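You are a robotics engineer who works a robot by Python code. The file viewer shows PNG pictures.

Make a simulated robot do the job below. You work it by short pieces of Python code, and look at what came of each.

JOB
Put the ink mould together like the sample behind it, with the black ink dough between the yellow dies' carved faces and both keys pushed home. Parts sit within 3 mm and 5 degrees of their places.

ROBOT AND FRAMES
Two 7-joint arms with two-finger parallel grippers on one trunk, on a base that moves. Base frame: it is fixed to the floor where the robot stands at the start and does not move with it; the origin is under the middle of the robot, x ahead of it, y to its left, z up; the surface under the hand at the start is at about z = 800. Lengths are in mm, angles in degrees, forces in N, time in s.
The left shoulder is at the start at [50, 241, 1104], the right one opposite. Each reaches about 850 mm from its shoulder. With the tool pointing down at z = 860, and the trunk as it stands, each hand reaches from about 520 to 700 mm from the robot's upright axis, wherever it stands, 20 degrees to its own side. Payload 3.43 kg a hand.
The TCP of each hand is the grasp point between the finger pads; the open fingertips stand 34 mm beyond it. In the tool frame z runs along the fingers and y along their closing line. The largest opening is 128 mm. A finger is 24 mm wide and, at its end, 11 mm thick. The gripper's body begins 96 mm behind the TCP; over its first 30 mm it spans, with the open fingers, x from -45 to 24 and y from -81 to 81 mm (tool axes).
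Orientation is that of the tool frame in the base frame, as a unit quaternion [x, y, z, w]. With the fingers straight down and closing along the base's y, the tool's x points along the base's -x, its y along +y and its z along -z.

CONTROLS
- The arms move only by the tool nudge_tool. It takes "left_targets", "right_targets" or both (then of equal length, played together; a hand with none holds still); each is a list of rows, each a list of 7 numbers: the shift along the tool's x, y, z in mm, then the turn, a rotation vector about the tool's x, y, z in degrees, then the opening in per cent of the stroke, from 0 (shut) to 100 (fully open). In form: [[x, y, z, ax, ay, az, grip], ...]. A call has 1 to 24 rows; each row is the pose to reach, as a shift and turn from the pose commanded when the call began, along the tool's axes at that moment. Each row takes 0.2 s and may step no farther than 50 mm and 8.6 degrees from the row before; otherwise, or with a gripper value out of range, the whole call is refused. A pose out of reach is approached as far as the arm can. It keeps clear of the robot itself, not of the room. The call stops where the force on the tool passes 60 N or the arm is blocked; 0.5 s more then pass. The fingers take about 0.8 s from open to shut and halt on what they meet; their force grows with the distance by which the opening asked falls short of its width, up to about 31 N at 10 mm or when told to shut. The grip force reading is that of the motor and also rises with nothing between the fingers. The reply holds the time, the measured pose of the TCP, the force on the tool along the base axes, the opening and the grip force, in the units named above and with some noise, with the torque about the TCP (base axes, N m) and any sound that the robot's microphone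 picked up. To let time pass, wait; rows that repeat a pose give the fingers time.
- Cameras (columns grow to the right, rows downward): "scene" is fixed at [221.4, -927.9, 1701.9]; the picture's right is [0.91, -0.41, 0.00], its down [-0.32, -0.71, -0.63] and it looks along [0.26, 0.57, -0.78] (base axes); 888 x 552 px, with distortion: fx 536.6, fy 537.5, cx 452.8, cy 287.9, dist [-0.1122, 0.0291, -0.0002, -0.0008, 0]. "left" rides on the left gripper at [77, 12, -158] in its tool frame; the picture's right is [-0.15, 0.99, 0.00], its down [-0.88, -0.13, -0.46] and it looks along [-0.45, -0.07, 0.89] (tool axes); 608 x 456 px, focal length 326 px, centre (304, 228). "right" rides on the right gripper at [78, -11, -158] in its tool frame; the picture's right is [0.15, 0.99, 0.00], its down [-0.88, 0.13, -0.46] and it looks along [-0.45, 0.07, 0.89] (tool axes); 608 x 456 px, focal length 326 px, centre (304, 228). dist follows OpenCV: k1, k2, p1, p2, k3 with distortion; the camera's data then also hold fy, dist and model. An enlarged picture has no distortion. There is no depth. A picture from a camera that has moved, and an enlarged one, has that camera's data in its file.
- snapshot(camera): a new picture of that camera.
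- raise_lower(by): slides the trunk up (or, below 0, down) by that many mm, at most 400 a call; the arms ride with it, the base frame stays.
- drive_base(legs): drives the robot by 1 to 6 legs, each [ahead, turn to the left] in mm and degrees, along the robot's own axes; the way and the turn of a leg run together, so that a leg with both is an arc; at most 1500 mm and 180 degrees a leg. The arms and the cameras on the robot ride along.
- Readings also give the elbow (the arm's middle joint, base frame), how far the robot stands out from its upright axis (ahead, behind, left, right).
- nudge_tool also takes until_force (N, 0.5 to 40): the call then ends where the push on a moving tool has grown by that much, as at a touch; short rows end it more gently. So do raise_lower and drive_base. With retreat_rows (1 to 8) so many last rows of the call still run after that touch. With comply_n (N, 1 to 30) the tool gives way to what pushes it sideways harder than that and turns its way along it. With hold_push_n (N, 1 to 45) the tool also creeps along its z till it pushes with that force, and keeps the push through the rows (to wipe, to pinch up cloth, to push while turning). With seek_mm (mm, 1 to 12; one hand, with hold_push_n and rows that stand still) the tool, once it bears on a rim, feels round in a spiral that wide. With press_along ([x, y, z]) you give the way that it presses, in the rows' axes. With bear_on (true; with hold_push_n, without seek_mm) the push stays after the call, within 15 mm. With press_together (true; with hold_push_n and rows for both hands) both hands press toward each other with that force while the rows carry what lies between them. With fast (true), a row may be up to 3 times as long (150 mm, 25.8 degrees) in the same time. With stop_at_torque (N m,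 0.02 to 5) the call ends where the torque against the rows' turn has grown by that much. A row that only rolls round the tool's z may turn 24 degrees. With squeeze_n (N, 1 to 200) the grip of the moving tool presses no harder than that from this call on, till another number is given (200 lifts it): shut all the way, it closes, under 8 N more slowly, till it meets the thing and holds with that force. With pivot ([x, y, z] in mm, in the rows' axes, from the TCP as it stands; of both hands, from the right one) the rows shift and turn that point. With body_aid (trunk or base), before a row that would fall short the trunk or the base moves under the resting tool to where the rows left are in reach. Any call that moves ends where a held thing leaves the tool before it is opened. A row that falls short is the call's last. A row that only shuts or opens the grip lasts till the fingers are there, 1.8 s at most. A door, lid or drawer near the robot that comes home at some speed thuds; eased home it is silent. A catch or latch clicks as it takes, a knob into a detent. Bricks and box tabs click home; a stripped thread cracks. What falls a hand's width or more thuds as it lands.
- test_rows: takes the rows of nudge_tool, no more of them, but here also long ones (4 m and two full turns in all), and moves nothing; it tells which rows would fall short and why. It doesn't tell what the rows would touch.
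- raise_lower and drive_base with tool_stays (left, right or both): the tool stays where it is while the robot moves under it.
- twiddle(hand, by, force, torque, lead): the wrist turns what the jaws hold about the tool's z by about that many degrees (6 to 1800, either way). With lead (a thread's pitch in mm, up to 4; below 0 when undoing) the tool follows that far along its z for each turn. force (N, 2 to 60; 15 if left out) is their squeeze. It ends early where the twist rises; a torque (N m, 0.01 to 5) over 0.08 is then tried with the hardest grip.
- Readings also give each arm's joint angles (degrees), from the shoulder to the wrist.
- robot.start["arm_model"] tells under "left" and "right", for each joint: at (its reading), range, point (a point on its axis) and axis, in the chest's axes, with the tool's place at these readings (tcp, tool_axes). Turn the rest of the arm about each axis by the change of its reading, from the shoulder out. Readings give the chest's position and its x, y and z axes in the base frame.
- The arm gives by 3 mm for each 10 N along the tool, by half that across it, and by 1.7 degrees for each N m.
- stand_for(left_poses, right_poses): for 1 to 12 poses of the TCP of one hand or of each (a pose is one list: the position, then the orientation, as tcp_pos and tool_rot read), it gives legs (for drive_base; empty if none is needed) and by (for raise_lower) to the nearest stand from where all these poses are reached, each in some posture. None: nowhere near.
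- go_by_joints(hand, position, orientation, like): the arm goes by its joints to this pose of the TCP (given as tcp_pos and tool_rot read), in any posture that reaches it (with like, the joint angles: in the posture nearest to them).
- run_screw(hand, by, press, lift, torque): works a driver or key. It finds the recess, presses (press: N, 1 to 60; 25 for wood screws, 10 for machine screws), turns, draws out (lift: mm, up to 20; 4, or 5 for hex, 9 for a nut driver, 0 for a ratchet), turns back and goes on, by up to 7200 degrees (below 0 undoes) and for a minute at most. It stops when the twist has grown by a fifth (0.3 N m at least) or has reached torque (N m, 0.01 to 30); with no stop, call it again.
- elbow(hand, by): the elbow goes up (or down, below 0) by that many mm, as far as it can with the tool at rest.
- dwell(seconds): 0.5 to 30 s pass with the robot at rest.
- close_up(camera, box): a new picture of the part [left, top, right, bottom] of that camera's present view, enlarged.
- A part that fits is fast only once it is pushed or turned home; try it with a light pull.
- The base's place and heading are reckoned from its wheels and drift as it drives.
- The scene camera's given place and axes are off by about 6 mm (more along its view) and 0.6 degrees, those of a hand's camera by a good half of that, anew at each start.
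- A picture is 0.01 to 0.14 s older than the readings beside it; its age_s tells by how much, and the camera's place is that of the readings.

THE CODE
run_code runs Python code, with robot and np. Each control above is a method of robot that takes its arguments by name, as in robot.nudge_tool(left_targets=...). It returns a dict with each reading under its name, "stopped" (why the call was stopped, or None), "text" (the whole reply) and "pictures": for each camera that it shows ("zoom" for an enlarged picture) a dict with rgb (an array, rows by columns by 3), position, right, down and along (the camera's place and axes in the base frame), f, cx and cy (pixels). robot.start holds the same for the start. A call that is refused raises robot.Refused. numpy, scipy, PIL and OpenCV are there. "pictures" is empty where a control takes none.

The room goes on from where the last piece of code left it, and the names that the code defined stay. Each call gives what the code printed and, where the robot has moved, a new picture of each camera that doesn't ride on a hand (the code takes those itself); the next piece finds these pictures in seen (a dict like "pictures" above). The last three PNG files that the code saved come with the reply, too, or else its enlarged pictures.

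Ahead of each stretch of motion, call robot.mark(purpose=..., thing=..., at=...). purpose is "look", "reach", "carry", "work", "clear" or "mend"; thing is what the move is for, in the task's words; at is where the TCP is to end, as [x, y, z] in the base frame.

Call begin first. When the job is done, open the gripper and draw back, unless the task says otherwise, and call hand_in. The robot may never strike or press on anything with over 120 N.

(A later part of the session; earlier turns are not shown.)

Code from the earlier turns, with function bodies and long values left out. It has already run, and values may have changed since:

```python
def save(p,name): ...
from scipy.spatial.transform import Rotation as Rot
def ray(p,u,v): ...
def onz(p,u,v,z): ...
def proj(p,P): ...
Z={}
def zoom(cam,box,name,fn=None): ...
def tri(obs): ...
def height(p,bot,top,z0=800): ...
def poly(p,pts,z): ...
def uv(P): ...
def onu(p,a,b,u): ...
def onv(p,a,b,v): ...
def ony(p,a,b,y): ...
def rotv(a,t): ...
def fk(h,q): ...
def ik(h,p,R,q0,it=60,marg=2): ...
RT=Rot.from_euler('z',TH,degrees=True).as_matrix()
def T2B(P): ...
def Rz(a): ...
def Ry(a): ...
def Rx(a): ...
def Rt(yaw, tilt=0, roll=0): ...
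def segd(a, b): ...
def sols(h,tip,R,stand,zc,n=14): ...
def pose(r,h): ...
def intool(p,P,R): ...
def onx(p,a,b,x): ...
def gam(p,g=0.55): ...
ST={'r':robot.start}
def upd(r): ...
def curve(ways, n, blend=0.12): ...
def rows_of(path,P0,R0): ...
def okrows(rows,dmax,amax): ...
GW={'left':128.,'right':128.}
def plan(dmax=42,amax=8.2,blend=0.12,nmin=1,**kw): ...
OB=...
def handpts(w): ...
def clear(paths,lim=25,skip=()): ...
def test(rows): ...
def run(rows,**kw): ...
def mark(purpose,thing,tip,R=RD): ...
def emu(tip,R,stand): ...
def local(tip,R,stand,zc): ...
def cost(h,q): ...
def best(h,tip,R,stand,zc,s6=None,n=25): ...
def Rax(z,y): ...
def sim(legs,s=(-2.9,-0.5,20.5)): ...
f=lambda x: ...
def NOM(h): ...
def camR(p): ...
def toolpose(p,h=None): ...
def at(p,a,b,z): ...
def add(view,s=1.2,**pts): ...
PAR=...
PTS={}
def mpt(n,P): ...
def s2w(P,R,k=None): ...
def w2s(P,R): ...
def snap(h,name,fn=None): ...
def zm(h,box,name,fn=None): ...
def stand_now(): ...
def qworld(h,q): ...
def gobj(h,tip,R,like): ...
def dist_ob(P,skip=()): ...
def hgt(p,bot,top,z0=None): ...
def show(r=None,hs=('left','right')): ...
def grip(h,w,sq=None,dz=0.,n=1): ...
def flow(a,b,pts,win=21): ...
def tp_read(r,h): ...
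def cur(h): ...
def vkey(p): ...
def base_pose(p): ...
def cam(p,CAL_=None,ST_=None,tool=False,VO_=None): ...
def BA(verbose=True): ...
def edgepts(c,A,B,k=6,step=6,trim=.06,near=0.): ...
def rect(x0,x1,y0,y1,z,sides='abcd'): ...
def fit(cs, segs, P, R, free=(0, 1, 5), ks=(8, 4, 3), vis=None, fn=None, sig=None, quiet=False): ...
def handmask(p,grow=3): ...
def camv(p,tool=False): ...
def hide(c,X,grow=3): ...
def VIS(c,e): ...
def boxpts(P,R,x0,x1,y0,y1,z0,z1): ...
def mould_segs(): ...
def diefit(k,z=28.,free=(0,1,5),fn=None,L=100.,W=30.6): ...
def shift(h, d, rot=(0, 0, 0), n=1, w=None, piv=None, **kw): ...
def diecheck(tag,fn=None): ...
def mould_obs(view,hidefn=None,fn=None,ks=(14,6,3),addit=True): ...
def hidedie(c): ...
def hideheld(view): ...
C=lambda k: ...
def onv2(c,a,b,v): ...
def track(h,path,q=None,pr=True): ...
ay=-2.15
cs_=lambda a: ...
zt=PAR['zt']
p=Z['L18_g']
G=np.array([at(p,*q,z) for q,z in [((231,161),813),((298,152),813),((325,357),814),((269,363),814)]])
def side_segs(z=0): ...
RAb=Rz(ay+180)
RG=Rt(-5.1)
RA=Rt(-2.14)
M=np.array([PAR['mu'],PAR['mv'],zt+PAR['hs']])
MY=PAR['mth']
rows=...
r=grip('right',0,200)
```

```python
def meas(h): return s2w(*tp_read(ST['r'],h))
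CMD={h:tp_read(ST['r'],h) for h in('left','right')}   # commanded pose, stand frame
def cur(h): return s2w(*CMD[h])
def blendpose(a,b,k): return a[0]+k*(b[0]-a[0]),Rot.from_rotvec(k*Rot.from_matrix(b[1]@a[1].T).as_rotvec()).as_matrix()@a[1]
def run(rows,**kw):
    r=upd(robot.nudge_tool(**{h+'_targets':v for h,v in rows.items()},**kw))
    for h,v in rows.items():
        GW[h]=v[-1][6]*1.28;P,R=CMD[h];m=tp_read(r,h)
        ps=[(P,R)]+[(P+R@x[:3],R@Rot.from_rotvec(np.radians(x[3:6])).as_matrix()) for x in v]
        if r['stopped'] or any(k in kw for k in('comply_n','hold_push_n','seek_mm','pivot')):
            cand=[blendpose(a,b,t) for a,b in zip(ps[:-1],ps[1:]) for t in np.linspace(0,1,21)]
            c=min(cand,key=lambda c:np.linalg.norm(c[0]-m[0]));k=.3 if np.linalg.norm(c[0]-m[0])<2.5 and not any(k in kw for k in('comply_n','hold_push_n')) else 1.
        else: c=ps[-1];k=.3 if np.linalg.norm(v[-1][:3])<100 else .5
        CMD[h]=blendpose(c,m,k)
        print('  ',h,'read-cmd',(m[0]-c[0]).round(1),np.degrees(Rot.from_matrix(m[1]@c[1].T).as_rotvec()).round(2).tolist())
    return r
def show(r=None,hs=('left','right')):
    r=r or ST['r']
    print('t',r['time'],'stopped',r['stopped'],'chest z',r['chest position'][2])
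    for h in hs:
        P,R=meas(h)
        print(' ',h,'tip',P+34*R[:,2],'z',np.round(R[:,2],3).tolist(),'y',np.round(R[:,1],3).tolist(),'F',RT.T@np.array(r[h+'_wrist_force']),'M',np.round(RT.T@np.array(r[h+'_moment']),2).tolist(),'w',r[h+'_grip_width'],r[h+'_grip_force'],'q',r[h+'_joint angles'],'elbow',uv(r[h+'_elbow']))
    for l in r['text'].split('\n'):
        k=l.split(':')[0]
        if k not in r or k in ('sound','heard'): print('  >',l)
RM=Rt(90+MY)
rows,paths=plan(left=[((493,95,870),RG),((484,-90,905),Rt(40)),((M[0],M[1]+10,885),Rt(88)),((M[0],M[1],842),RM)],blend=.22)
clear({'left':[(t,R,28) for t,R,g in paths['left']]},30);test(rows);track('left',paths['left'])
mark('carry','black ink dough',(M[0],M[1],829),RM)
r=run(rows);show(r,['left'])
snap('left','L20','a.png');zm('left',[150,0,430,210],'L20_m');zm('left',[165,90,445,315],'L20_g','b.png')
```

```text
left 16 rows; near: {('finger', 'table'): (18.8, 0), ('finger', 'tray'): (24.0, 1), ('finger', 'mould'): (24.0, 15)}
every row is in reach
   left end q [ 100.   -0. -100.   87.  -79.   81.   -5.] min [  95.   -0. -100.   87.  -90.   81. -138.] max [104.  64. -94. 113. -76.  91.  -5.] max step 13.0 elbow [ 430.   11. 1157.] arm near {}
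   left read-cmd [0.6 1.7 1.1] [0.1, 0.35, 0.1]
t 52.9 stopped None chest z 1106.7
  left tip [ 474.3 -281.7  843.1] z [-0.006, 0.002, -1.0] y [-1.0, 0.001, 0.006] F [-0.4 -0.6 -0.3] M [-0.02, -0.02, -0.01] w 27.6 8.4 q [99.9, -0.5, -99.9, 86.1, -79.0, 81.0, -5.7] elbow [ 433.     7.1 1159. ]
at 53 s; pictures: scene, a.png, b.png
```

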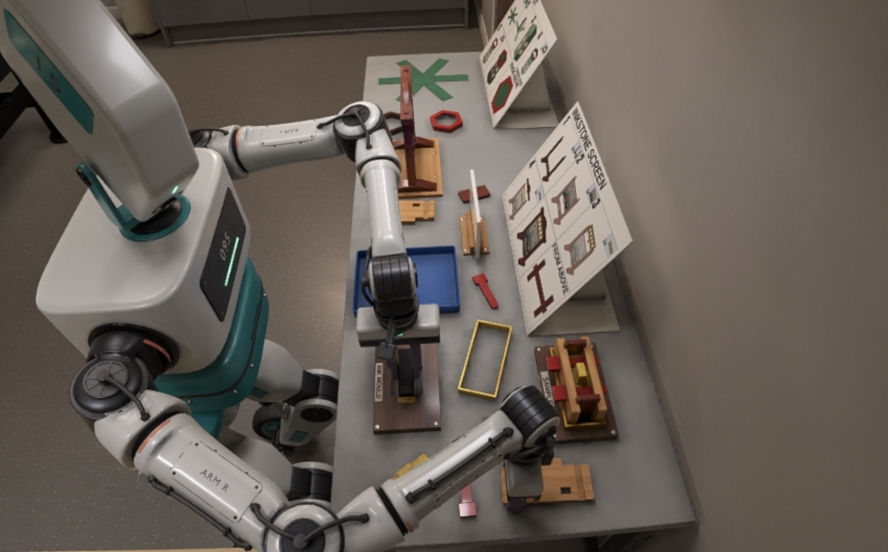

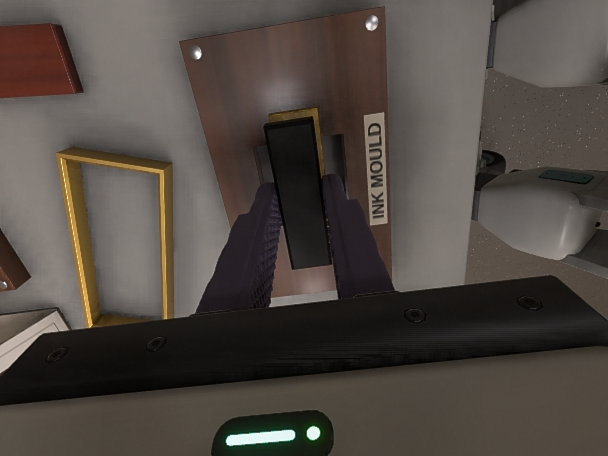

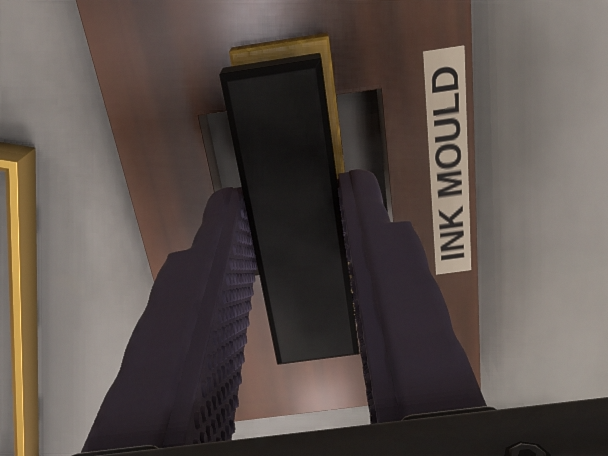

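```python
def mouldfit(views,hidefn=None,fn=None,free=(0,1,2,5),ks=(10,5,3),quiet=False):
    cs=[camv(Z[v]) for v in views]
    for c in cs:
        if hidefn: hidefn(c)
    return fit(cs,mould_segs(),M,Rz(MY),free=free,vis=VIS,fn=fn,ks=ks,quiet=quiet)
c=cam(Z['L20_g'],tool=True)
for z in(35.3,): print('near bottom',onz(c,220,68,z),onz(c,320,54,z))
for z in(22,23.3,25): print(z,'far top',onz(c,277,364,z),onz(c,359,354,z),'near top',onz(c,222,76,z),onz(c,321,62,z))
P_,R_=meas('left')
def hf(c): hidedie(c);hide(c,boxpts(P_,R_,-48,50,-14,14,21,37))
Pm,Rm=mouldfit(['L20_m','L20_g'],hf,'a.png')
cw=cam(Z['L20_g'])
print('die near corners',[Rm.T@(onz(cw,a,b,Pm[2]+8)-Pm) for a,b in[(230,52),(329,39)]],[Rm.T@(onz(cw,a,b,Pm[2]+0.5)-Pm) for a,b in[(231,47),(328,35)]])
print('tip in mould',Rm.T@(P_+34*R_[:,2]-Pm),np.degrees(Rot.from_matrix(Rm.T@R_@Rt(90).T).as_rotvec()))
```

```text
near bottom [ 47.3 -15.   35.3] [47.  13.7 35.3]
22 far top [-46.2 -13.3  22. ] [-46.2  13.9  22. ] near top [ 47.2 -13.   22. ] [47.  13.6 22. ]
23.3 far top [-47.1 -13.5  23.3] [-47.1  13.9  23.3] near top [ 47.  -13.2  23.3] [46.8 13.6 23.3]
25 far top [-48.2 -13.8  25. ] [-48.2  14.   25. ] near top [ 46.7 -13.4  25. ] [46.5 13.6 25. ]
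  fit [472.36, -280.88, 817.93] dx [-1.57, 2.51, -0.02, 0.11] res [(0, 0, 75, -0.1), (0, 1, 54, -0.1), (0, 3, 66, 0.0), (0, 4, 8, 1.3), (0, 7, 17, -0.0), (0, 8, 4, 1.5), (0, 9, 11, 0.4), (1, 1, 48, 0.1), (1, 3, 68, 0.1), (1, 4, 7, 1.3), (1, 7, 16, -0.0), (1, 8, 4, 1.7), (1, 9, 11, 0.4)]
die near corners [array([ 15. , -49.9,   8. ]), array([-15.2, -49.3,   8. ])] [array([ 15.3, -50.4,   0.5]), array([-15.3, -49.5,   0.5])]
tip in mould [ 1.9 -0.8 25.2] [ 0.1  0.3 -0. ]
at 53 s; pictures: a.png
```

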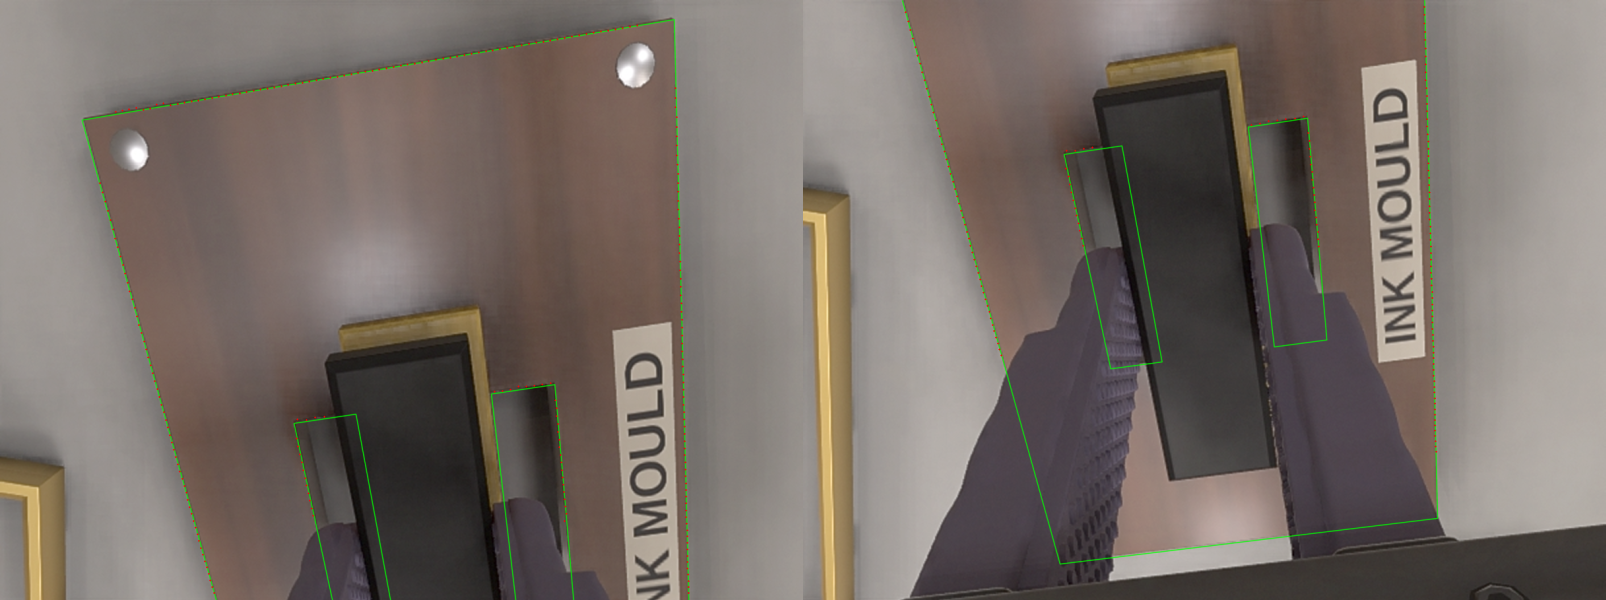

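```python
def moverel(h,steps,w=None,piv=(0,0,34),**kw):
    # steps: list of (shift, rotvec deg) from now, table axes, about piv (tool axes)
    P,R=cur(h);piv=np.array(piv,float);rows=[]
    for s in steps:
        d=np.array(s[0],float);Q=Rot.from_rotvec(np.radians(np.array(s[1] if len(s)>1 else (0,0,0),float))).as_matrix();Pn=P+R@piv+d-Q@R@piv
        rows.append([*map(float,R.T@(Pn-P)),*map(float,np.degrees(Rot.from_matrix(R.T@Q@R).as_rotvec())),(GW[h] if w is None else w)/1.28])
    return run({h:rows},**kw)
ro=(0,-0.15,0)
r=moverel('left',[((-1.6,0.6,-5),ro),((-1.7,0.6,-10),ro),((-1.7,0.6,-13),ro),((-1.7,0.6,-16),ro),((-1.7,0.6,-19),ro)],until_force=1.5);show(r,['left'])
snap('left','L21','a.png');zm('left',[150,0,430,210],'L21_m');zm('left',[165,90,445,315],'L21_g','b.png')
P_,R_=meas('left');Pm,Rm=mouldfit(['L21_m','L21_g'],hf,quiet=True)
print('tip in mould',Rm.T@(P_+34*R_[:,2]-Pm),np.degrees(Rot.from_matrix(Rm.T@R_@Rt(90).T).as_rotvec()))
```

```text
left read-cmd [ 0.9 -0.5 -0. ] [-0.12, -0.12, -0.11]
t 54.4 stopped stopped in row 5 (left hand): the force on the tool changed by as much as was asked; the commanded pose now lies on the row's line, as far along as the tool got chest z 1106.7
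  left tip [ 473.4 -282.5  830.3] z [0.002, -0.001, -1.0] y [-1.0, 0.004, -0.002] F [0.4 0.3 1.1] M [0.01, -0.02, -0.01] w 27.6 8.4 q [98.9, -0.3, -101.0, 87.1, -80.5, 79.5, -4.7] elbow [ 431.3   10.  1148. ]
tip in mould [ 0.6  0.5 12.5] [-0.1 -0.1  0. ]
at 54 s; pictures: scene, a.png, b.png
```

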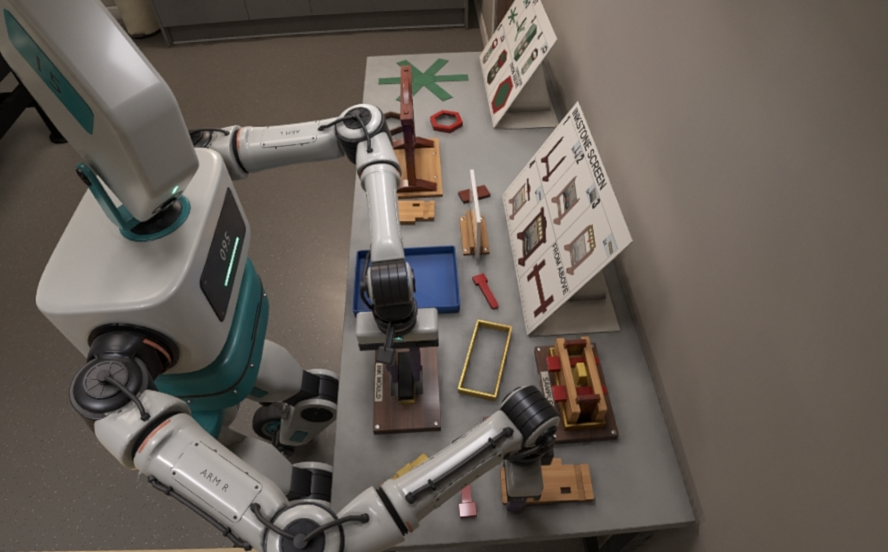

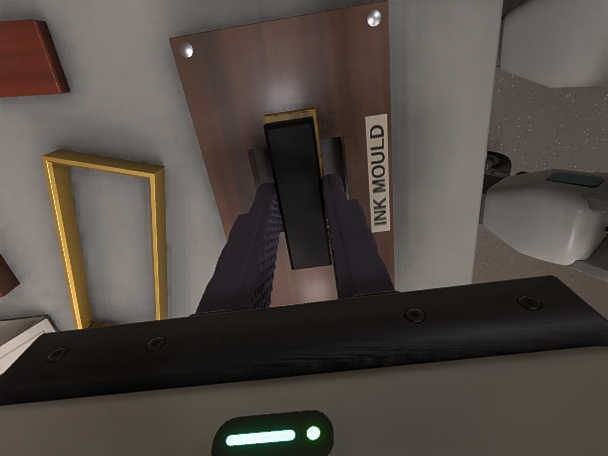

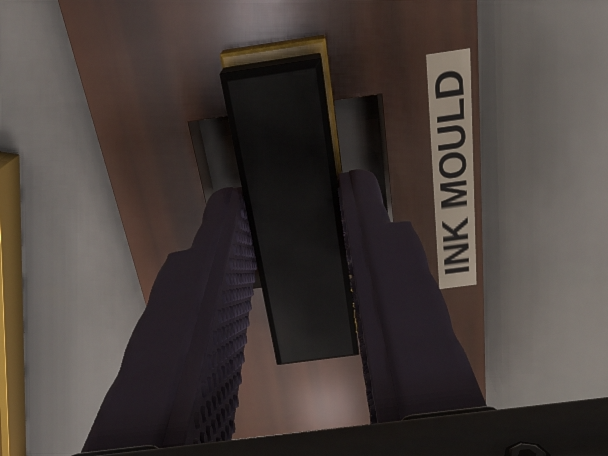

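```python
c=camv(Z['R19_A'],True)
PAt,RAt=fit(c,side_segs(),(-57.7,30,21.8),np.diag([1.,-1,-1]),free=(0,1,2,5),vis=VIS,ks=(5,3,2))
def hand_poses(Cb,phi,tau,sgn_y,Pt,Rt_,recv_sign):
    # board centre Cb; giver points along azimuth phi, tau below level
    zg=cs_(phi)*np.cos(np.radians(tau))+[0,0,-np.sin(np.radians(tau))];Rg=Rax(zg,(0,0,sgn_y));Rb=Rg@Rt_
    Ob=np.array(Cb,float)-Rb@[0,30,-7];Pg=Ob-Rg@Pt;Rr=Rax(-Rb[:,1],recv_sign*Rb[:,2])
    return (Pg+34*Rg[:,2],Rg),(Ob+Rb@[0,36,-7],Rr),(Ob,Rb)
def dense(h,ways,n=40,start=None):
    P0,R0_=cur(h) if start is None else (start[0]-34*start[1][:,2],start[1])
    return curve([(P0+34*R0_[:,2],R0_,60)]+[(np.array(w[0],float),w[1],60) for w in ways],n,.2)
for Cb,phi,tau,rs in [((560,-230,960),0,0,1),((540,-230,960),20,0,1),((540,-230,960),20,20,1),((520,-230,960),40,20,1),((480,-200,960),70,20,-1),((480,-200,960),90,25,-1),((540,-230,960),20,20,-1)]:
    g,rc,b=hand_poses(Cb,phi,tau,-1,PAt,RAt,rs);print(Cb,phi,tau,rs,'giver tip',g[0],'recv yaw',np.degrees(np.arctan2(-rc[1][1,0],-rc[1][0,0])).round())
    q=track('right',dense('right',[((645,-489,870),RA),g]))
    q=track('left',dense('left',[((473,-282,900),RM),(rc[0]-50*rc[1][:,2],rc[1]),rc]))
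```

```text
fit [-56.76, 29.6, 22.52] dx [0.94, -0.4, 0.72, 0.13] res [(0, 1, 24, 0.1), (0, 4, 34, 0.5), (0, 7, 5, -0.1), (0, 9, 14, -0.0), (0, 11, 3, -0.2), (0, 16, 8, -0.0), (0, 17, 6, 0.3), (0, 18, 8, 0.7), (0, 19, 5, -0.7), (0, 22, 33, -0.1), (0, 23, 34, -1.3)]
(560, -230, 960) 0 0 1 giver tip [ 564.5 -286.7  959.6] recv yaw 90.0
   right end q [ 116.  -11. -145.  133.   26. -114.   73.] min [  80.  -11. -145.   70.   23. -114.   33.] max [116.  39. -77. 133.  81. -93.  73.] max step 4.0 elbow [ 403. -379. 1225.] arm near {}
   left end q [108.   4. -93.  69. -72.  95. -25.] min [  99.   -0. -101.   66.  -80.   80.  -26.] max [112.   4. -91.  87. -70.  99.  -5.] max step 1.0 elbow [ 418.   33. 1204.] arm near {}
(540, -230, 960) 20 0 1 giver tip [ 563.6 -281.7  959.6] recv yaw 110.0
   right end q [  93.   37. -133.  139.  -32.  -90.   27.] min [  80.   37. -133.   70.  -32.  -99.   27.] max [ 93.  42. -77. 141.  80. -90.  43.] max step 4.0 elbow [ 382. -626. 1106.] arm near {}
   left end q [110.   6. -94.  75. -70.  93.  -1.] min [  99.   -0. -101.   72.  -80.   80.   -6.] max [113.   6. -92.  87. -68.  97.  -1.] max step 1.0 elbow [ 415.   42. 1213.] arm near {}
(540, -230, 960) 20 20 1 giver tip [ 563.2 -281.9  958.1] recv yaw 110.0
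  ik fails at 36 [  93.   45. -107.  144.   11.  -80.   11.]
  ik fails at 37 [  97.   44. -112.  144.    9.  -77.   12.]
  ik fails at 38 [ 102.   43. -117.  144.    7.  -76.   15.]
  ik fails at 39 [ 107.   41. -122.  144.    7.  -75.   19.]
   right end q [ 107.   41. -122.  144.    7.  -75.   19.] min [  80.   38. -122.   70.    7.  -98.   11.] max [107.  45. -77. 144.  81. -75.  34.] max step 5.0 elbow [ 364. -641. 1167.] arm near {}
   left end q [103.   1. -91.  52. -60. 104. -16.] min [  99.   -2. -101.   44.  -80.   80.  -19.] max [107.   2. -90.  87. -59. 108.  -5.] max step 3.0 elbow [ 426.   19. 1177.] arm near {}
(520, -230, 960) 40 20 1 giver tip [ 559.6 -270.8  958.1] recv yaw 130.0
   right end q [ 82.  64. -95. 140.  13. -39. -17.] min [ 80.  38. -95.  70.  13. -97. -17.] max [ 86.  64. -76. 141.  81. -39.  34.] max step 4.0 elbow [ 279. -720. 1083.] arm near {}
   left end q [104.  12. -91.  70. -58.  93.  10.] min [  99.   -0. -101.   65.  -80.   80.   -5.] max [108.  12. -90.  87. -56.  98.  10.] max step 1.0 elbow [ 422.   75. 1182.] arm near {}
(480, -200, 960) 70 20 -1 giver tip [ 534.7 -215.6  958.1] recv yaw -20.0
   right end q [  87.   60.  -99.  123.  111.  -13. -120.] min [  75.   38. -107.   71.   45.  -96. -120.] max [ 95.  66. -75. 135. 111.  -9.  33.] max step 20.0 elbow [ 297. -710. 1096.] arm near {}
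   left end q [  95.   27.  -76.   98.  -71.   90. -126.] min [  95.    0. -100.   87.  -80.   80. -126.] max [106.  28. -75. 100. -68.  92.  -5.] max step 4.0 elbow [ 406.  157. 1136.] arm near {}
(480, -200, 960) 90 25 -1 giver tip [ 536.7 -196.1  957.7] recv yaw -0.0
  ik fails at 16 [  97.    5. -142.   14.  164. -114.   70.]
  ik fails at 17 [  97.    6. -140.   15.  164. -114.   76.]
  ik fails at 18 [  97.    6. -137.   16.  164. -114.   82.]
  ik fails at 19 [  96.    7. -134.   16.  164. -114.   87.]
  ik fails at 35 [  96.   45. -107.   90.  164.  -51.  172.]
  ik fails at 36 [  94.   47. -106.   94.  164.  -46.  172.]
  ik fails at 37 [  92.   48. -104.   98.  164.  -41.  172.]
  ik fails at 38 [  90.   49. -103.  100.  164.  -38.  172.]
  ik fails at 39 [  89.   50. -103.  102.  164.  -36.  172.]
   right end q [  89.   50. -103.  102.  164.  -36.  172.] min [  80.    5. -142.   14.   80. -114.   34.] max [ 98.  50. -75. 102. 164. -36. 172.] max step 27.0 elbow [ 340. -676. 1098.] arm near {}
   left end q [  96.   35.  -77.  109.  -74.   79. -105.] min [  96.    0. -100.   87.  -80.   79. -105.] max [106.  36. -76. 109. -71.  85.  -5.] max step 4.0 elbow [ 387.  193. 1137.] arm near {}
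(540, -230, 960) 20 20 -1 giver tip [ 563.2 -281.9  958.1] recv yaw -70.0
  ik fails at 36 [  93.   45. -107.  144.   11.  -80.   11.]
  ik fails at 37 [  97.   44. -112.  144.    9.  -77.   12.]
  ik fails at 38 [ 102.   43. -117.  144.    7.  -76.   15.]
  ik fails at 39 [ 107.   41. -122.  144.    7.  -75.   19.]
   right end q [ 107.   41. -122.  144.    7.  -75.   19.] min [  80.   38. -122.   70.    7.  -98.   11.] max [107.  45. -77. 144.  81. -75.  34.] max step 5.0 elbow [ 364. -641. 1167.] arm near {}
  ik fails at 32 [  95.    1.  -65.   53.  -81.  114. -172.]
  ik fails at 33 [  94.    2.  -63.   57.  -82.  114. -172.]
  ik fails at 34 [  92.    3.  -62.   60.  -83.  114. -172.]
  ik fails at 35 [  91.    3.  -61.   63.  -84.  114. -172.]
  ik fails at 36 [  89.    4.  -60.   66.  -85.  114. -172.]
  ik fails at 37 [  87.    4.  -60.   68.  -86.  114. -172.]
  ik fails at 38 [  86.    4.  -59.   69.  -87.  114. -172.]
  ik fails at 39 [  86.    4.  -59.   70.  -87.  114. -172.]
   left end q [  86.    4.  -59.   70.  -87.  114. -172.] min [  86.    0. -100.   53.  -87.   80. -172.] max [104.  11. -59.  88. -70. 114.  -5.] max step 12.0 elbow [ 434.   37. 1095.] arm near {}
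at 54 s; pictures: none, as the robot has not moved
```

```python
PBt=np.array([-58,-30,22.]);RBt=np.diag([-1.,1,-1])
qL=track('left',dense('left',[((473,-282,900),RM),((430,150,880),Rt(-4)),((414,191,802),Rt(-4))]))
qR=np.array([85,30,-80,100,85,-95,40.]);st,zc=stand_now()
for Cb,phi,tau in [((520,-190,960),-25,0),((520,-190,960),-40,0),((500,-190,960),-55,0),((480,-190,960),-70,0),((480,-190,960),-90,0)]:
    for rs in(1,-1):
        g,rc,b=hand_poses(Cb,phi,tau,1,PBt,RBt,rs)
        if rs==1:
            print('B',Cb,phi,tau,'giver tip',g[0]);track('left',dense('left',[((414,185,880),Rt(-4)),((440,20,950),blendpose((g[0],Rt(-4)),g,.45)[1]),g],start=(np.array([414,191,802.]),Rt(-4))),qL)
        yaw=np.degrees(np.arctan2(-rc[1][1,0],-rc[1][0,0]))%360;q=qR.copy()
        for y in np.linspace(40,yaw,15): q,ok=ik('right',*local(rc[0],Rt(y),st,zc),q)
        print('     recv yaw',yaw.round(),ok,q.round(0))
for Cb,phi,tau,rs in [((540,-230,955),25,0,1),((520,-220,955),45,0,-1),((500,-210,955),55,0,-1)]:
    g,rc,b=hand_poses(Cb,phi,tau,-1,PAt,RAt,rs);print('A',Cb,phi,tau,rs,'giver tip',g[0],'recv yaw',np.degrees(np.arctan2(-rc[1][1,0],-rc[1][0,0])).round())
    q=track('right',dense('right',[((645,-489,870),RA),g]))
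    q=track('left',dense('left',[((473,-282,900),RM),(rc[0]-50*rc[1][:,2],rc[1]),rc]))
```

```text
88.  -96.  144.  -95.   88. -151.]
  ik fails at 11 [ 121.   87. -105.  144.  -95.   86. -152.]
  ik fails at 12 [ 135.   86. -118.  144.  -94.   84. -154.]
  ik fails at 13 [ 147.   84. -130.  144.  -94.   81. -156.]
  ik fails at 14 [ 155.   81. -139.  144.  -93.   77. -159.]
  ik fails at 15 [ 160.   80. -143.  144.  -93.   73. -161.]
  ik fails at 16 [ 162.   78. -145.  144.  -93.   70. -164.]
  ik fails at 17 [ 162.   77. -146.  144.  -93.   67. -167.]
  ik fails at 18 [ 162.   78. -146.  144.  -94.   64. -170.]
  ik fails at 19 [ 161.   76. -146.  144.  -96.   60. -172.]
  ik fails at 20 [ 159.   73. -146.  144.  -98.   56. -172.]
  ik fails at 21 [ 157.   71. -146.  144. -103.   52. -172.]
  ik fails at 22 [ 153.   71. -146.  144. -109.   47. -172.]
  ik fails at 23 [ 149.   72. -146.  144. -118.   42. -172.]
  ik fails at 24 [ 131.   88. -146.  144. -151.   26. -172.]
  ik fails at 25 [   8.  100.  -27.  144. -164.   14. -162.]
  ik fails at 26 [  53.   92.  -73.  144. -164.   16. -172.]
  ik fails at 27 [ -23.   92.    5.  144. -164.   17. -172.]
  ik fails at 28 [ -51.   95.   34.  144. -164.   19. -172.]
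  ik fails at 29 [ -58.   98.   42.  144. -164.   20. -172.]
  ik fails at 30 [ -60.  100.   46.  144. -164.   22. -172.]
  ik fails at 31 [ -61.  103.   48.  144. -164.   23. -172.]
  ik fails at 32 [ -61.  106.   49.  144. -164.   24. -172.]
  ik fails at 33 [ -60.  109.   50.  144. -164.   26. -172.]
  ik fails at 34 [ -59.  112.   50.  144. -164.   27. -172.]
  ik fails at 35 [ -58.  115.   50.  144. -164.   29. -172.]
  ik fails at 36 [ -56.  118.   48.  138. -164.   21. -172.]
  ik fails at 37 [ -56.  121.   48.  136. -164.   18. -172.]
  ik fails at 38 [ -55.  123.   48.  134. -164.   17. -172.]
  ik fails at 39 [ -55.  124.   47.  133. -164.   16. -172.]
   left end q [ -55.  124.   47.  133. -164.   16. -172.] min [ -61.   71. -146.  122. -164.   14. -172.] max [ 162.  124.   50.  144.  -89.   93. -149.] max step 122.0 elbow [ 283.  279. 1203.] arm near {}
     recv yaw 35.0 True [  97.    7.  -75.   85.   96. -106.   45.]
     recv yaw 215.0 True [  94.    6.  -71.   85.   93. -109. -134.]
B (480, -190, 960) -70 0 giver tip [ 536.2 -174.9  960. ]
  ik fails at 10 [ 112.   93.  -96.  144.  -94.   84. -157.]
  ik fails at 11 [ 122.   93. -106.  144.  -94.   83. -160.]
  ik fails at 12 [ 136.   93. -119.  144.  -94.   81. -163.]
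  ik fails at 13 [ 149.   94. -131.  144.  -93.   80. -167.]
  ik fails at 14 [ 156.   95. -137.  144.  -93.   78. -172.]
  ik fails at 15 [ 134.   91. -116.  144.  -93.   74. -172.]
  ik fails at 16 [ 164.   87. -146.  144.  -92.   71. -172.]
  ik fails at 17 [ 162.   84. -146.  144.  -94.   66. -172.]
  ik fails at 18 [ 160.   80. -146.  144.  -96.   61. -172.]
  ik fails at 19 [ 158.   77. -146.  144.  -99.   56. -172.]
  ik fails at 20 [ 155.   75. -146.  144. -103.   51. -172.]
  ik fails at 21 [ 151.   75. -146.  144. -110.   45. -172.]
  ik fails at 22 [  70.   93.  -89.  144. -148.   20. -172.]
  ik fails at 23 [  18.  110.  -38.  144. -164.    1. -152.]
  ik fails at 24 [  28.  104.  -49.  144. -164.    3. -161.]
  ik fails at 25 [  47.   99.  -69.  144. -164.    5. -169.]
  ik fails at 26 [  43.   96.  -64.  144. -164.    6. -172.]
  ik fails at 27 [  17.   95.  -37.  144. -164.    7. -172.]
  ik fails at 28 [ -10.   96.   -8.  144. -164.    8. -172.]
  ik fails at 29 [ -28.   98.   12.  144. -164.    9. -172.]
  ik fails at 30 [ -39.  100.   24.  144. -164.   11. -172.]
  ik fails at 31 [ -45.  103.   31.  144. -164.   12. -172.]
  ik fails at 32 [ -48.  106.   35.  140. -164.    8. -172.]
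  ik fails at 33 [ -50.  109.   38.  137. -164.    5. -172.]
  ik fails at 34 [ -52.  113.   40.  134. -164.    2. -172.]
  ik fails at 35 [ -53.  116.   42.  131. -164.   -1. -172.]
  ik fails at 36 [ -54.  120.   43.  128. -164.   -4. -172.]
  ik fails at 37 [ -55.  123.   44.  126. -164.   -6. -172.]
  ik fails at 38 [ -55.  125.   45.  124. -164.   -8. -172.]
  ik fails at 39 [ -55.  126.   45.  123. -164.   -9. -172.]
   left end q [ -55.  126.   45.  123. -164.   -9. -172.] min [ -55.   75. -146.  122. -164.   -9. -172.] max [ 164.  126.   45.  144.  -89.   92. -150.] max step 81.0 elbow [ 289.  274. 1205.] arm near {}
     recv yaw 20.0 True [  97.    8.  -75.   90.   97. -106.   64.]
     recv yaw 200.0 True [  93.    7.  -70.   90.   93. -110. -115.]
B (480, -190, 960) -90 0 giver tip [ 538. -195.  960.]
  ik fails at 10 [ 110.   99.  -95.  144.  -92.   79. -165.]
  ik fails at 11 [ 118.  100. -103.  144.  -92.   77. -170.]
  ik fails at 12 [  92.   99.  -78.  144.  -90.   71. -172.]
  ik fails at 13 [  71.   98.  -58.  144.  -90.   67. -172.]
  ik fails at 14 [  39.  100.  -28.  144.  -90.   61. -172.]
  ik fails at 15 [   8.  121.   -9.  144.  -89.   32. -172.]
  ik fails at 16 [   1.  146.  -35.  144. -107.  -20. -172.]
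  ik fails at 17 [   2.  146.  -35.  144. -110.  -22. -172.]
  ik fails at 18 [   2.  146.  -34.  144. -113.  -24. -172.]
  ik fails at 19 [   8.  136.  -35.  144. -121.  -18. -172.]
  ik fails at 20 [  13.  127.  -38.  144. -129.  -13. -172.]
  ik fails at 21 [  17.  120.  -42.  144. -137.  -10. -172.]
  ik fails at 22 [  23.  114.  -46.  144. -144.   -8. -172.]
  ik fails at 23 [  29.  108.  -52.  144. -150.   -6. -172.]
  ik fails at 24 [  36.  103.  -59.  144. -157.   -4. -172.]
  ik fails at 25 [  46.  100.  -69.  144. -162.   -2. -172.]
  ik fails at 26 [  31.   98.  -53.  142. -164.   -4. -172.]
  ik fails at 27 [   1.   97.  -22.  139. -164.   -7. -172.]
  ik fails at 28 [ -25.   99.    4.  136. -164.  -10. -172.]
  ik fails at 29 [ -40.  102.   20.  133. -164.  -13. -172.]
  ik fails at 30 [ -49.  105.   30.  130. -164.  -16. -172.]
  ik fails at 31 [ -55.  109.   37.  126. -164.  -19. -172.]
  ik fails at 32 [ -59.  112.   41.  122. -164.  -22. -172.]
  ik fails at 33 [ -62.  116.   44.  119. -164.  -26. -172.]
  ik fails at 34 [ -64.  120.   47.  115. -164.  -29. -172.]
  ik fails at 35 [ -66.  124.   49.  110. -164.  -33. -172.]
  ik fails at 36 [ -66.  128.   49.  106. -164.  -36. -172.]
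  ik fails at 37 [ -66.  132.   49.  103. -164.  -39. -172.]
  ik fails at 38 [ -66.  134.   50.  101. -164.  -41. -172.]
  ik fails at 39 [ -66.  136.   50.   99. -164.  -42. -172.]
   left end q [ -66.  136.   50.   99. -164.  -42. -172.] min [ -66.   88. -103.   99. -164.  -42. -172.] max [ 118.  146.   50.  144.  -88.   91. -150.] max step 52.0 elbow [ 339.  237. 1191.] arm near {}
     recv yaw 0.0 True [  98.    8.  -75.   90.   98. -105.   84.]
     recv yaw 180.0 True [  93.    7.  -70.   90.   94. -110.  -95.]
A (540, -230, 955) 25 0 1 giver tip [ 568.  -279.5  954.6] recv yaw 115.0
   right end q [  88.   46. -128.  138.  -38.  -76.   25.] min [  80.   38. -128.   70.  -38.  -97.   25.] max [ 88.  46. -77. 141.  80. -76.  41.] max step 5.0 elbow [ 353. -662. 1087.] arm near {}
   left end q [110.   6. -95.  75. -70.  92.   4.] min [  99.   -0. -101.   72.  -80.   80.   -6.] max [113.   6. -92.  87. -68.  96.   4.] max step 1.0 elbow [ 416.   42. 1212.] arm near {}
A (520, -220, 955) 45 0 -1 giver tip [ 563.3 -256.9  954.6] recv yaw -45.0
   right end q [  69.   62. -102.  131.  -55.  -32.   30.] min [  69.   38. -103.   70.  -55.  -96.   23.] max [ 85.  62. -76. 141.  80. -32.  37.] max step 5.0 elbow [ 274. -717. 1045.] arm near {}
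   left end q [ 102.    9.  -83.   82.  -79.  101. -150.] min [ 100.    0. -100.   79.  -80.   80. -150.] max [106.   9. -81.  87. -75. 103.  -5.] max step 4.0 elbow [ 426.   59. 1173.] arm near {}
A (500, -210, 955) 55 0 -1 giver tip [ 549.  -238.8  954.6] recv yaw -35.0
   right end q [ 53.  63. -82. 127. -72. -14.  45.] min [ 53.  38. -95.  71. -72. -96.  23.] max [ 85.  65. -76. 141.  80. -14.  45.] max step 8.0 elbow [ 254. -719. 1014.] arm near {}
   left end q [ 102.   12.  -82.   89.  -78.  100. -136.] min [ 100.    0. -100.   85.  -80.   80. -136.] max [106.  12. -81.  89. -74. 103.  -5.] max step 4.0 elbow [ 424.   75. 1174.] arm near {}
at 54 s; pictures: none, as the robot has not moved
```

```python
def track(h,path,q=None,pr=True):
    st,zc=stand_now();q=np.array(ST['r'][h+'_joint angles']) if q is None else np.array(q,float);Q=[];best={};fails=[]
    for i,(tip,R,g) in enumerate(path):
        q,ok=ik(h,*local(tip,R,st,zc),q,marg=0.5);Q.append(q)
        if not ok: fails.append(i)
        pts=qworld(h,q)[2];t=np.linspace(0,1,10)[:,None]
        for n,d in dist_ob(np.vstack([pts[3]+(pts[5]-pts[3])*t,pts[1]+(pts[3]-pts[1])*t])).items():
            if d-48<40 and d-48<best.get(n,(1e9,))[0]: best[n]=(round(float(d-48)),i)
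    Q=np.array(Q)
    if pr: print('  ',h,'fails',fails,'end q',Q[-1].round(0),'min',Q.min(0).round(0),'max',Q.max(0).round(0),'max step',np.abs(np.diff(Q,axis=0)).max().round(0) if len(Q)>1 else 0,'elbow',pts[3].round(0),'arm near',best)
    return Q[-1]
def jways(h,a,b,qa,qb,n=6):
    # waypoints from pose a to pose b along a straight line in the joints
    st,zc=stand_now();qa,o1=ik(h,*local(a[0],a[1],st,zc),qa);qb,o2=ik(h,*local(b[0],b[1],st,zc),qb);W=[]
    if not(o1 and o2):print('jways ik',o1,o2)
    for t in np.linspace(0,1,n+1)[1:-1]:
        P,R,_=qworld(h,qa+(qb-qa)*t);U_,_,V_=np.linalg.svd(R);W.append((P+34*R[:,2],U_@V_))
    return [a]+W+[b]
def gridbox(x0,x1,y0,y1,z0,z1,s=15): return np.array([(x,y,z) for x in np.linspace(x0,x1,int((x1-x0)/s)+2) for y in np.linspace(y0,y1,int((y1-y0)/s)+2) for z in np.linspace(z0,z1,int((z1-z0)/s)+2)])
SIDE=np.vstack([gridbox(-75,75,0,60,-14,0),gridbox(-30,30,-12,0,-14,0)])
def heldclear(path,X,lim=30,skip=()):
    best={}
    for i,(tip,R,g) in enumerate(path):
        for n,d in dist_ob(tip-34*R[:,2]+X@R.T,skip).items():
            if d<lim and d<best.get(n,(1e9,))[0]: best[n]=(round(float(d),1),i)
    print('   held near',best)
from scipy.spatial.distance import cdist
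def mutual(pl,pr,wl=None,wr=None,Xl=None,Xr=None):
    out=[]
    for (a,Ra,ga),(b,Rb,gb) in zip(pl,pr):
        A=np.vstack(list(handpts(wl or ga).values())+([Xl] if Xl is not None else []))@Ra.T+a-34*Ra[:,2];B=np.vstack(list(handpts(wr or gb).values())+([Xr] if Xr is not None else []))@Rb.T+b-34*Rb[:,2]
        out.append(round(cdist(A,B).min()))
    print('   hands apart',out)
OB['stack']=(458,490,-334,-233,818,843)
mark('clear','black ink dough',(473,-282,880),RM)
r=grip('left',38)
gA,rcA,bA=hand_poses((520,-220,950),45,0,-1,PAt,RAt,-1)
W=jways('right',(np.array([640,-492,860.]),RA),gA,ST['r']['right_joint angles'],[69,62,-102,131,-55,-32,30])
rows,paths=plan(right=W,left=[((473.4,-282.5,880),RM,38),((490,-215,1010),Rt(55),36),(rcA[0]+[0,0,62],Rt(0),34),(rcA[0]+[0,0,55],rcA[1],34)],blend=.12)
XA=SIDE@RAt.T+PAt
clear({'left':paths['left'],'right':[(t,R,60) for t,R,g in paths['right']]},30);heldclear(paths['right'],XA);mutual(paths['left'],paths['right'],wr=60,Xr=XA)
for h in paths: track(h,paths[h])
print(len(rows['left']));test({h:v[:24] for h,v in rows.items()})
```

```text
left read-cmd [ 1.6 -1.6  0.9] [-0.08, -0.08, -0.08]
left 23 rows; near: {('finger', 'mould'): (27.3, 0), ('finger', 'stack'): (3.3, 0)}
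right 23 rows; near: {('finger', 'table'): (18.0, 0), ('finger', 'sample'): (15.4, 14)}
   held near {'table': (15.5, 0), 'samplebase': (24.0, 0), 'sample': (12.6, 13)}
   hands apart [85, 88, 98, 126, 129, 143, 145, 150, 146, 146, 146, 147, 155, 159, 159, 154, 142, 107, 56, 18, 26, 31, 33]
   right fails [] end q [  72.   62. -107.  130.  -57.  -34.   34.] min [  72.   38. -107.   71.  -57.  -96.   33.] max [ 84.  62. -77. 130.  81. -34.  36.] max step 7.0 elbow [ 280. -715. 1052.] arm near {}
   left fails [] end q [ 106.    7.  -79.   77.  -77.  106. -151.] min [ 100.    0. -100.   77.  -79.   81. -151.] max [111.  10. -79.  88. -69. 106.  -5.] max step 8.0 elbow [ 421.   50. 1194.] arm near {}
23
every row is in reach
at 55 s; pictures: scene
```

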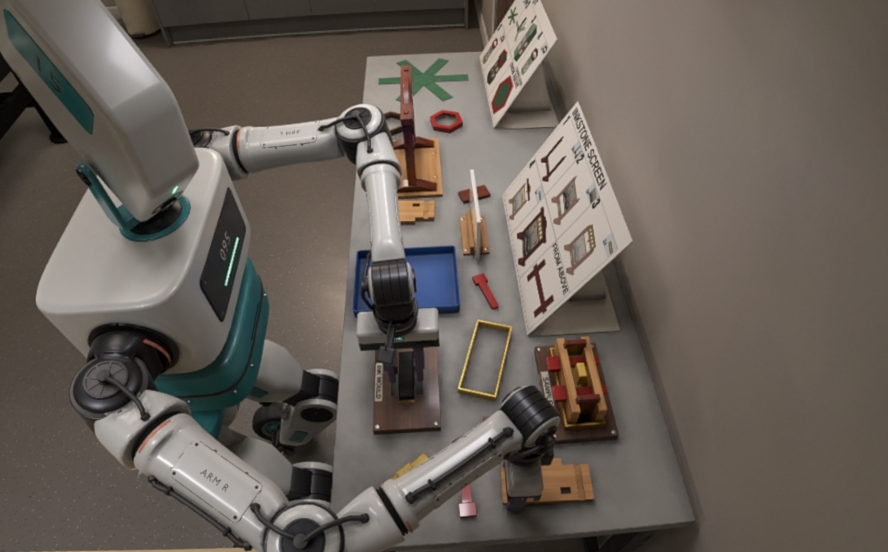

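```python
W0=jways('right',(np.array([636,-492,865.]),RA),gA,ST['r']['right_joint angles'],[69,62,-102,131,-55,-32,30])
print([w[0].round().tolist() for w in W0])
bump=[(0,0,0),(-25,-5,10),(-45,-10,20),(-55,-12,18),(-50,-12,8),(-30,-10,-4),(0,0,0)]
W=[(w[0]+b,w[1]) for w,b in zip(W0,np.array(bump,float))]
rows,paths=plan(right=W,left=[((473.4,-282.5,880),RM,38),((490,-205,1020),Rt(55),36),(rcA[0]+[0,0,72],Rt(0),34),(rcA[0]+[0,0,58],rcA[1],34)],blend=.12)
clear({'left':paths['left'],'right':[(t,R,60) for t,R,g in paths['right']]},40);heldclear(paths['right'],XA,50);mutual(paths['left'],paths['right'],wr=60,Xr=XA)
for h in paths: track(h,paths[h])
print(len(rows['left']));test({h:v[:24] for h,v in rows.items()})
```

```text
[[636.0, -492.0, 865.0], [696.0, -549.0, 848.0], [745.0, -564.0, 869.0], [768.0, -524.0, 904.0], [747.0, -442.0, 934.0], [676.0, -343.0, 948.0], [563.0, -257.0, 950.0]]
left 23 rows; near: {('finger', 'mould'): (27.4, 0), ('finger', 'stack'): (3.3, 0)}
right 23 rows; near: {('finger', 'table'): (18.7, 0)}
   held near {'table': (16.2, 0), 'sample': (44.9, 0), 'samplebase': (23.9, 0)}
   hands apart [85, 87, 96, 119, 121, 136, 153, 155, 153, 156, 162, 171, 180, 173, 171, 151, 117, 83, 42, 24, 31, 35, 36]
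   right fails [] end q [  72.   62. -106.  130.  -57.  -34.   33.] min [  71.   39. -106.   71.  -57.  -97.   33.] max [ 85.  63. -77. 130.  81. -34.  37.] max step 8.0 elbow [ 279. -715. 1050.] arm near {}
   left fails [] end q [ 106.    7.  -78.   77.  -77.  107. -151.] min [ 100.    0. -100.   76.  -79.   81. -151.] max [112.  12. -78.  88. -69. 107.  -5.] max step 9.0 elbow [ 421.   49. 1195.] arm near {}
23
every row is in reach
at 55 s; pictures: scene
```

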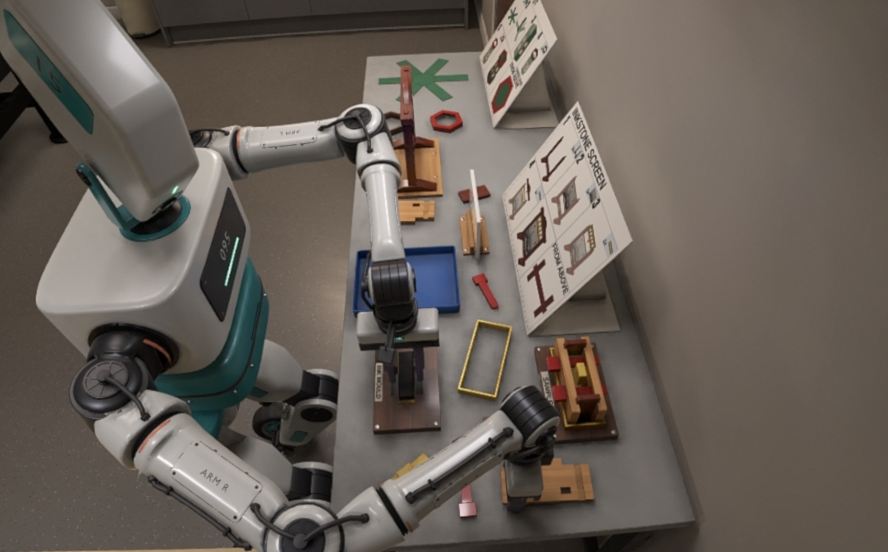

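```python
mark('carry','side board',gA[0],gA[1])
r=run(rows);show(r)
snap('left','L22','a.png');snap('right','R22','b.png');zm('right',[170,100,450,320],'R22_A');zm('left',[180,80,430,320],'L22_A','c.png')
c=camv(Z['R22_A'],True)
PAt2,RAt2=fit(c,side_segs(),PAt,RAt,free=(0,1,2,4,5),vis=VIS,ks=(6,3,2))
```

```text
right read-cmd [1.1 0.  1.2] [-0.14, 0.11, 0.04]
   left read-cmd [ 0.9 -0.4 -0.9] [-0.02, 0.24, 0.45]
t 60.4 stopped None chest z 1106.5
  left tip [ 520.7 -220.4 1013.1] z [-0.006, 0.001, -1.0] y [0.702, 0.713, -0.003] F [-0.5 -0.1 -0.1] M [-0.0, 0.01, -0.04] w 35.5 0.1 q [108.6, 7.2, -82.3, 76.8, -73.6, 103.7, -152.1] elbow [ 418.6   48.9 1208.2]
  right tip [ 564.4 -256.9  950.7] z [0.707, 0.708, -0.003] y [-0.002, -0.002, -1.0] F [ 0.5 -0.1 -1.3] M [-0.07, -0.04, -0.01] w 59.4 30.7 q [70.0, 62.3, -103.9, 130.5, -56.3, -33.2, 32.2] elbow [ 274.1 -718.5 1046.1]
  fit [-57.43, 29.74, 23.3] dx [-0.67, 0.14, 0.78, -0.54, -0.0] res [(0, 1, 25, 0.3), (0, 4, 34, 1.0), (0, 7, 5, -0.2), (0, 9, 14, -0.1), (0, 11, 3, 0.4), (0, 16, 8, -0.9), (0, 17, 6, 1.0), (0, 18, 7, 0.5), (0, 19, 5, -0.2), (0, 22, 33, -0.1), (0, 23, 33, -1.1)]
at 60 s; pictures: scene, a.png, b.png, c.png
```

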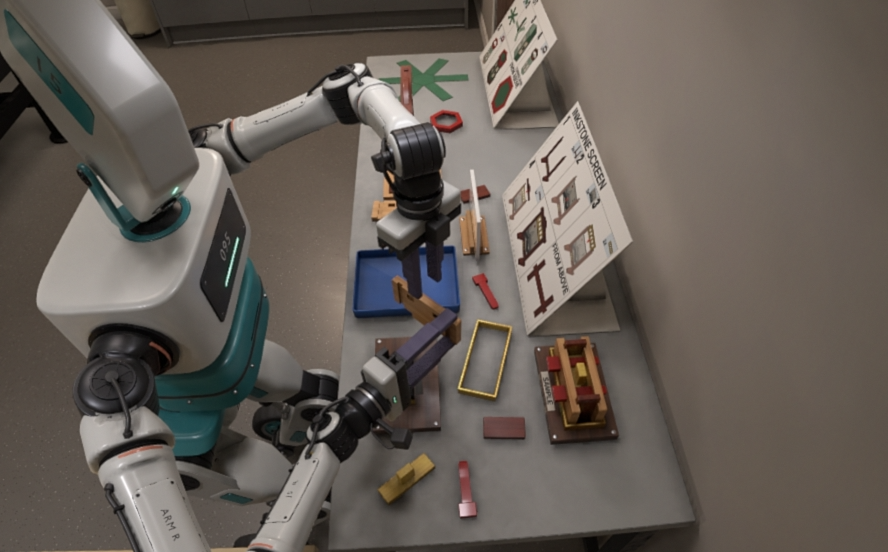

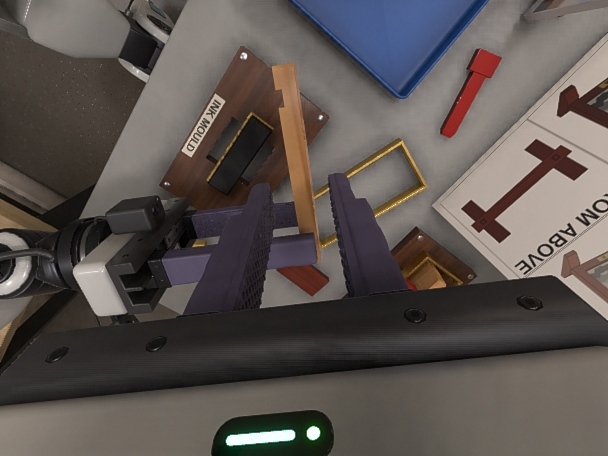

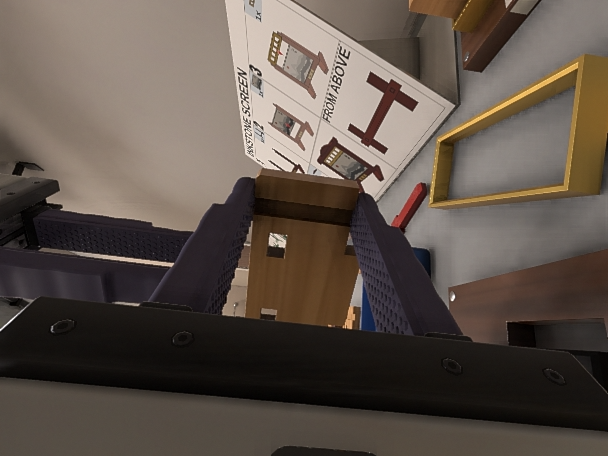

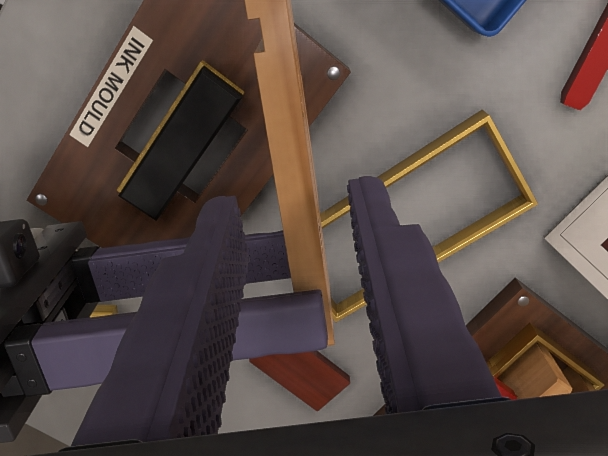

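```python
zm('left',[200,55,400,205],'L22_A2')
def top_segs(T=14.,gd=4.):
    y=60
    s=[((-73,y,-T),(73,y,-T)),((-50,y,0),(50,y,0)),((61,y,0),(73,y,0)),((-73,y,0),(-61,y,0))]
    for g in(-1,1): s+=[((g*50,y,0),(g*50,y,-gd)),((g*61,y,0),(g*61,y,-gd)),((g*50,y,-gd),(g*61,y,-gd))]
    return s
Pr,Rr=meas('right');Ob0=Pr+Rr@PAt;Rb0=Rr@RAt;print(Ob0,Ob0+Rb0@[0,60,-7])
cs=[camv(Z['L22_A2']),camv(Z['L22_A'])]
for c in cs: hide(c,boxpts(Pr,Rr,-13,13,-47,-29,-96,35))
sg=top_segs()+[((-75,58,0),(-75,58,-14))]
Ob,Rb=fit(cs,sg,Ob0,Rb0,free=(0,1,2,5),vis=VIS,ks=(6,4,3),fn='a.png',sig=(5,5,2,2))
Pl,Rl=meas('left');print('board top centre in left tool',Rl.T@(Ob+Rb@[0,60,-7]-Pl),np.degrees(Rot.from_matrix(Rax(-Rb[:,1],-Rb[:,2])@Rl.T).as_rotvec()))
```

```text
[ 516.  -224.9  921.1] [ 521.2 -219.9  981.1]
  fit [515.48, -224.35, 939.94] dx [-0.56, 0.59, 18.83, 0.29] res [(0, 0, 64, -0.3), (0, 1, 44, -0.0), (0, 3, 10, -0.4), (0, 6, 8, -1.3), (0, 10, 12, -0.0), (1, 0, 41, -0.1), (1, 1, 38, 0.2), (1, 3, 3, -0.1), (1, 6, 5, -0.9)]
board top centre in left tool [ 0.8  0.7 47.2] [-0.1 -0.1 -0.1]
at 60 s; pictures: a.png
```

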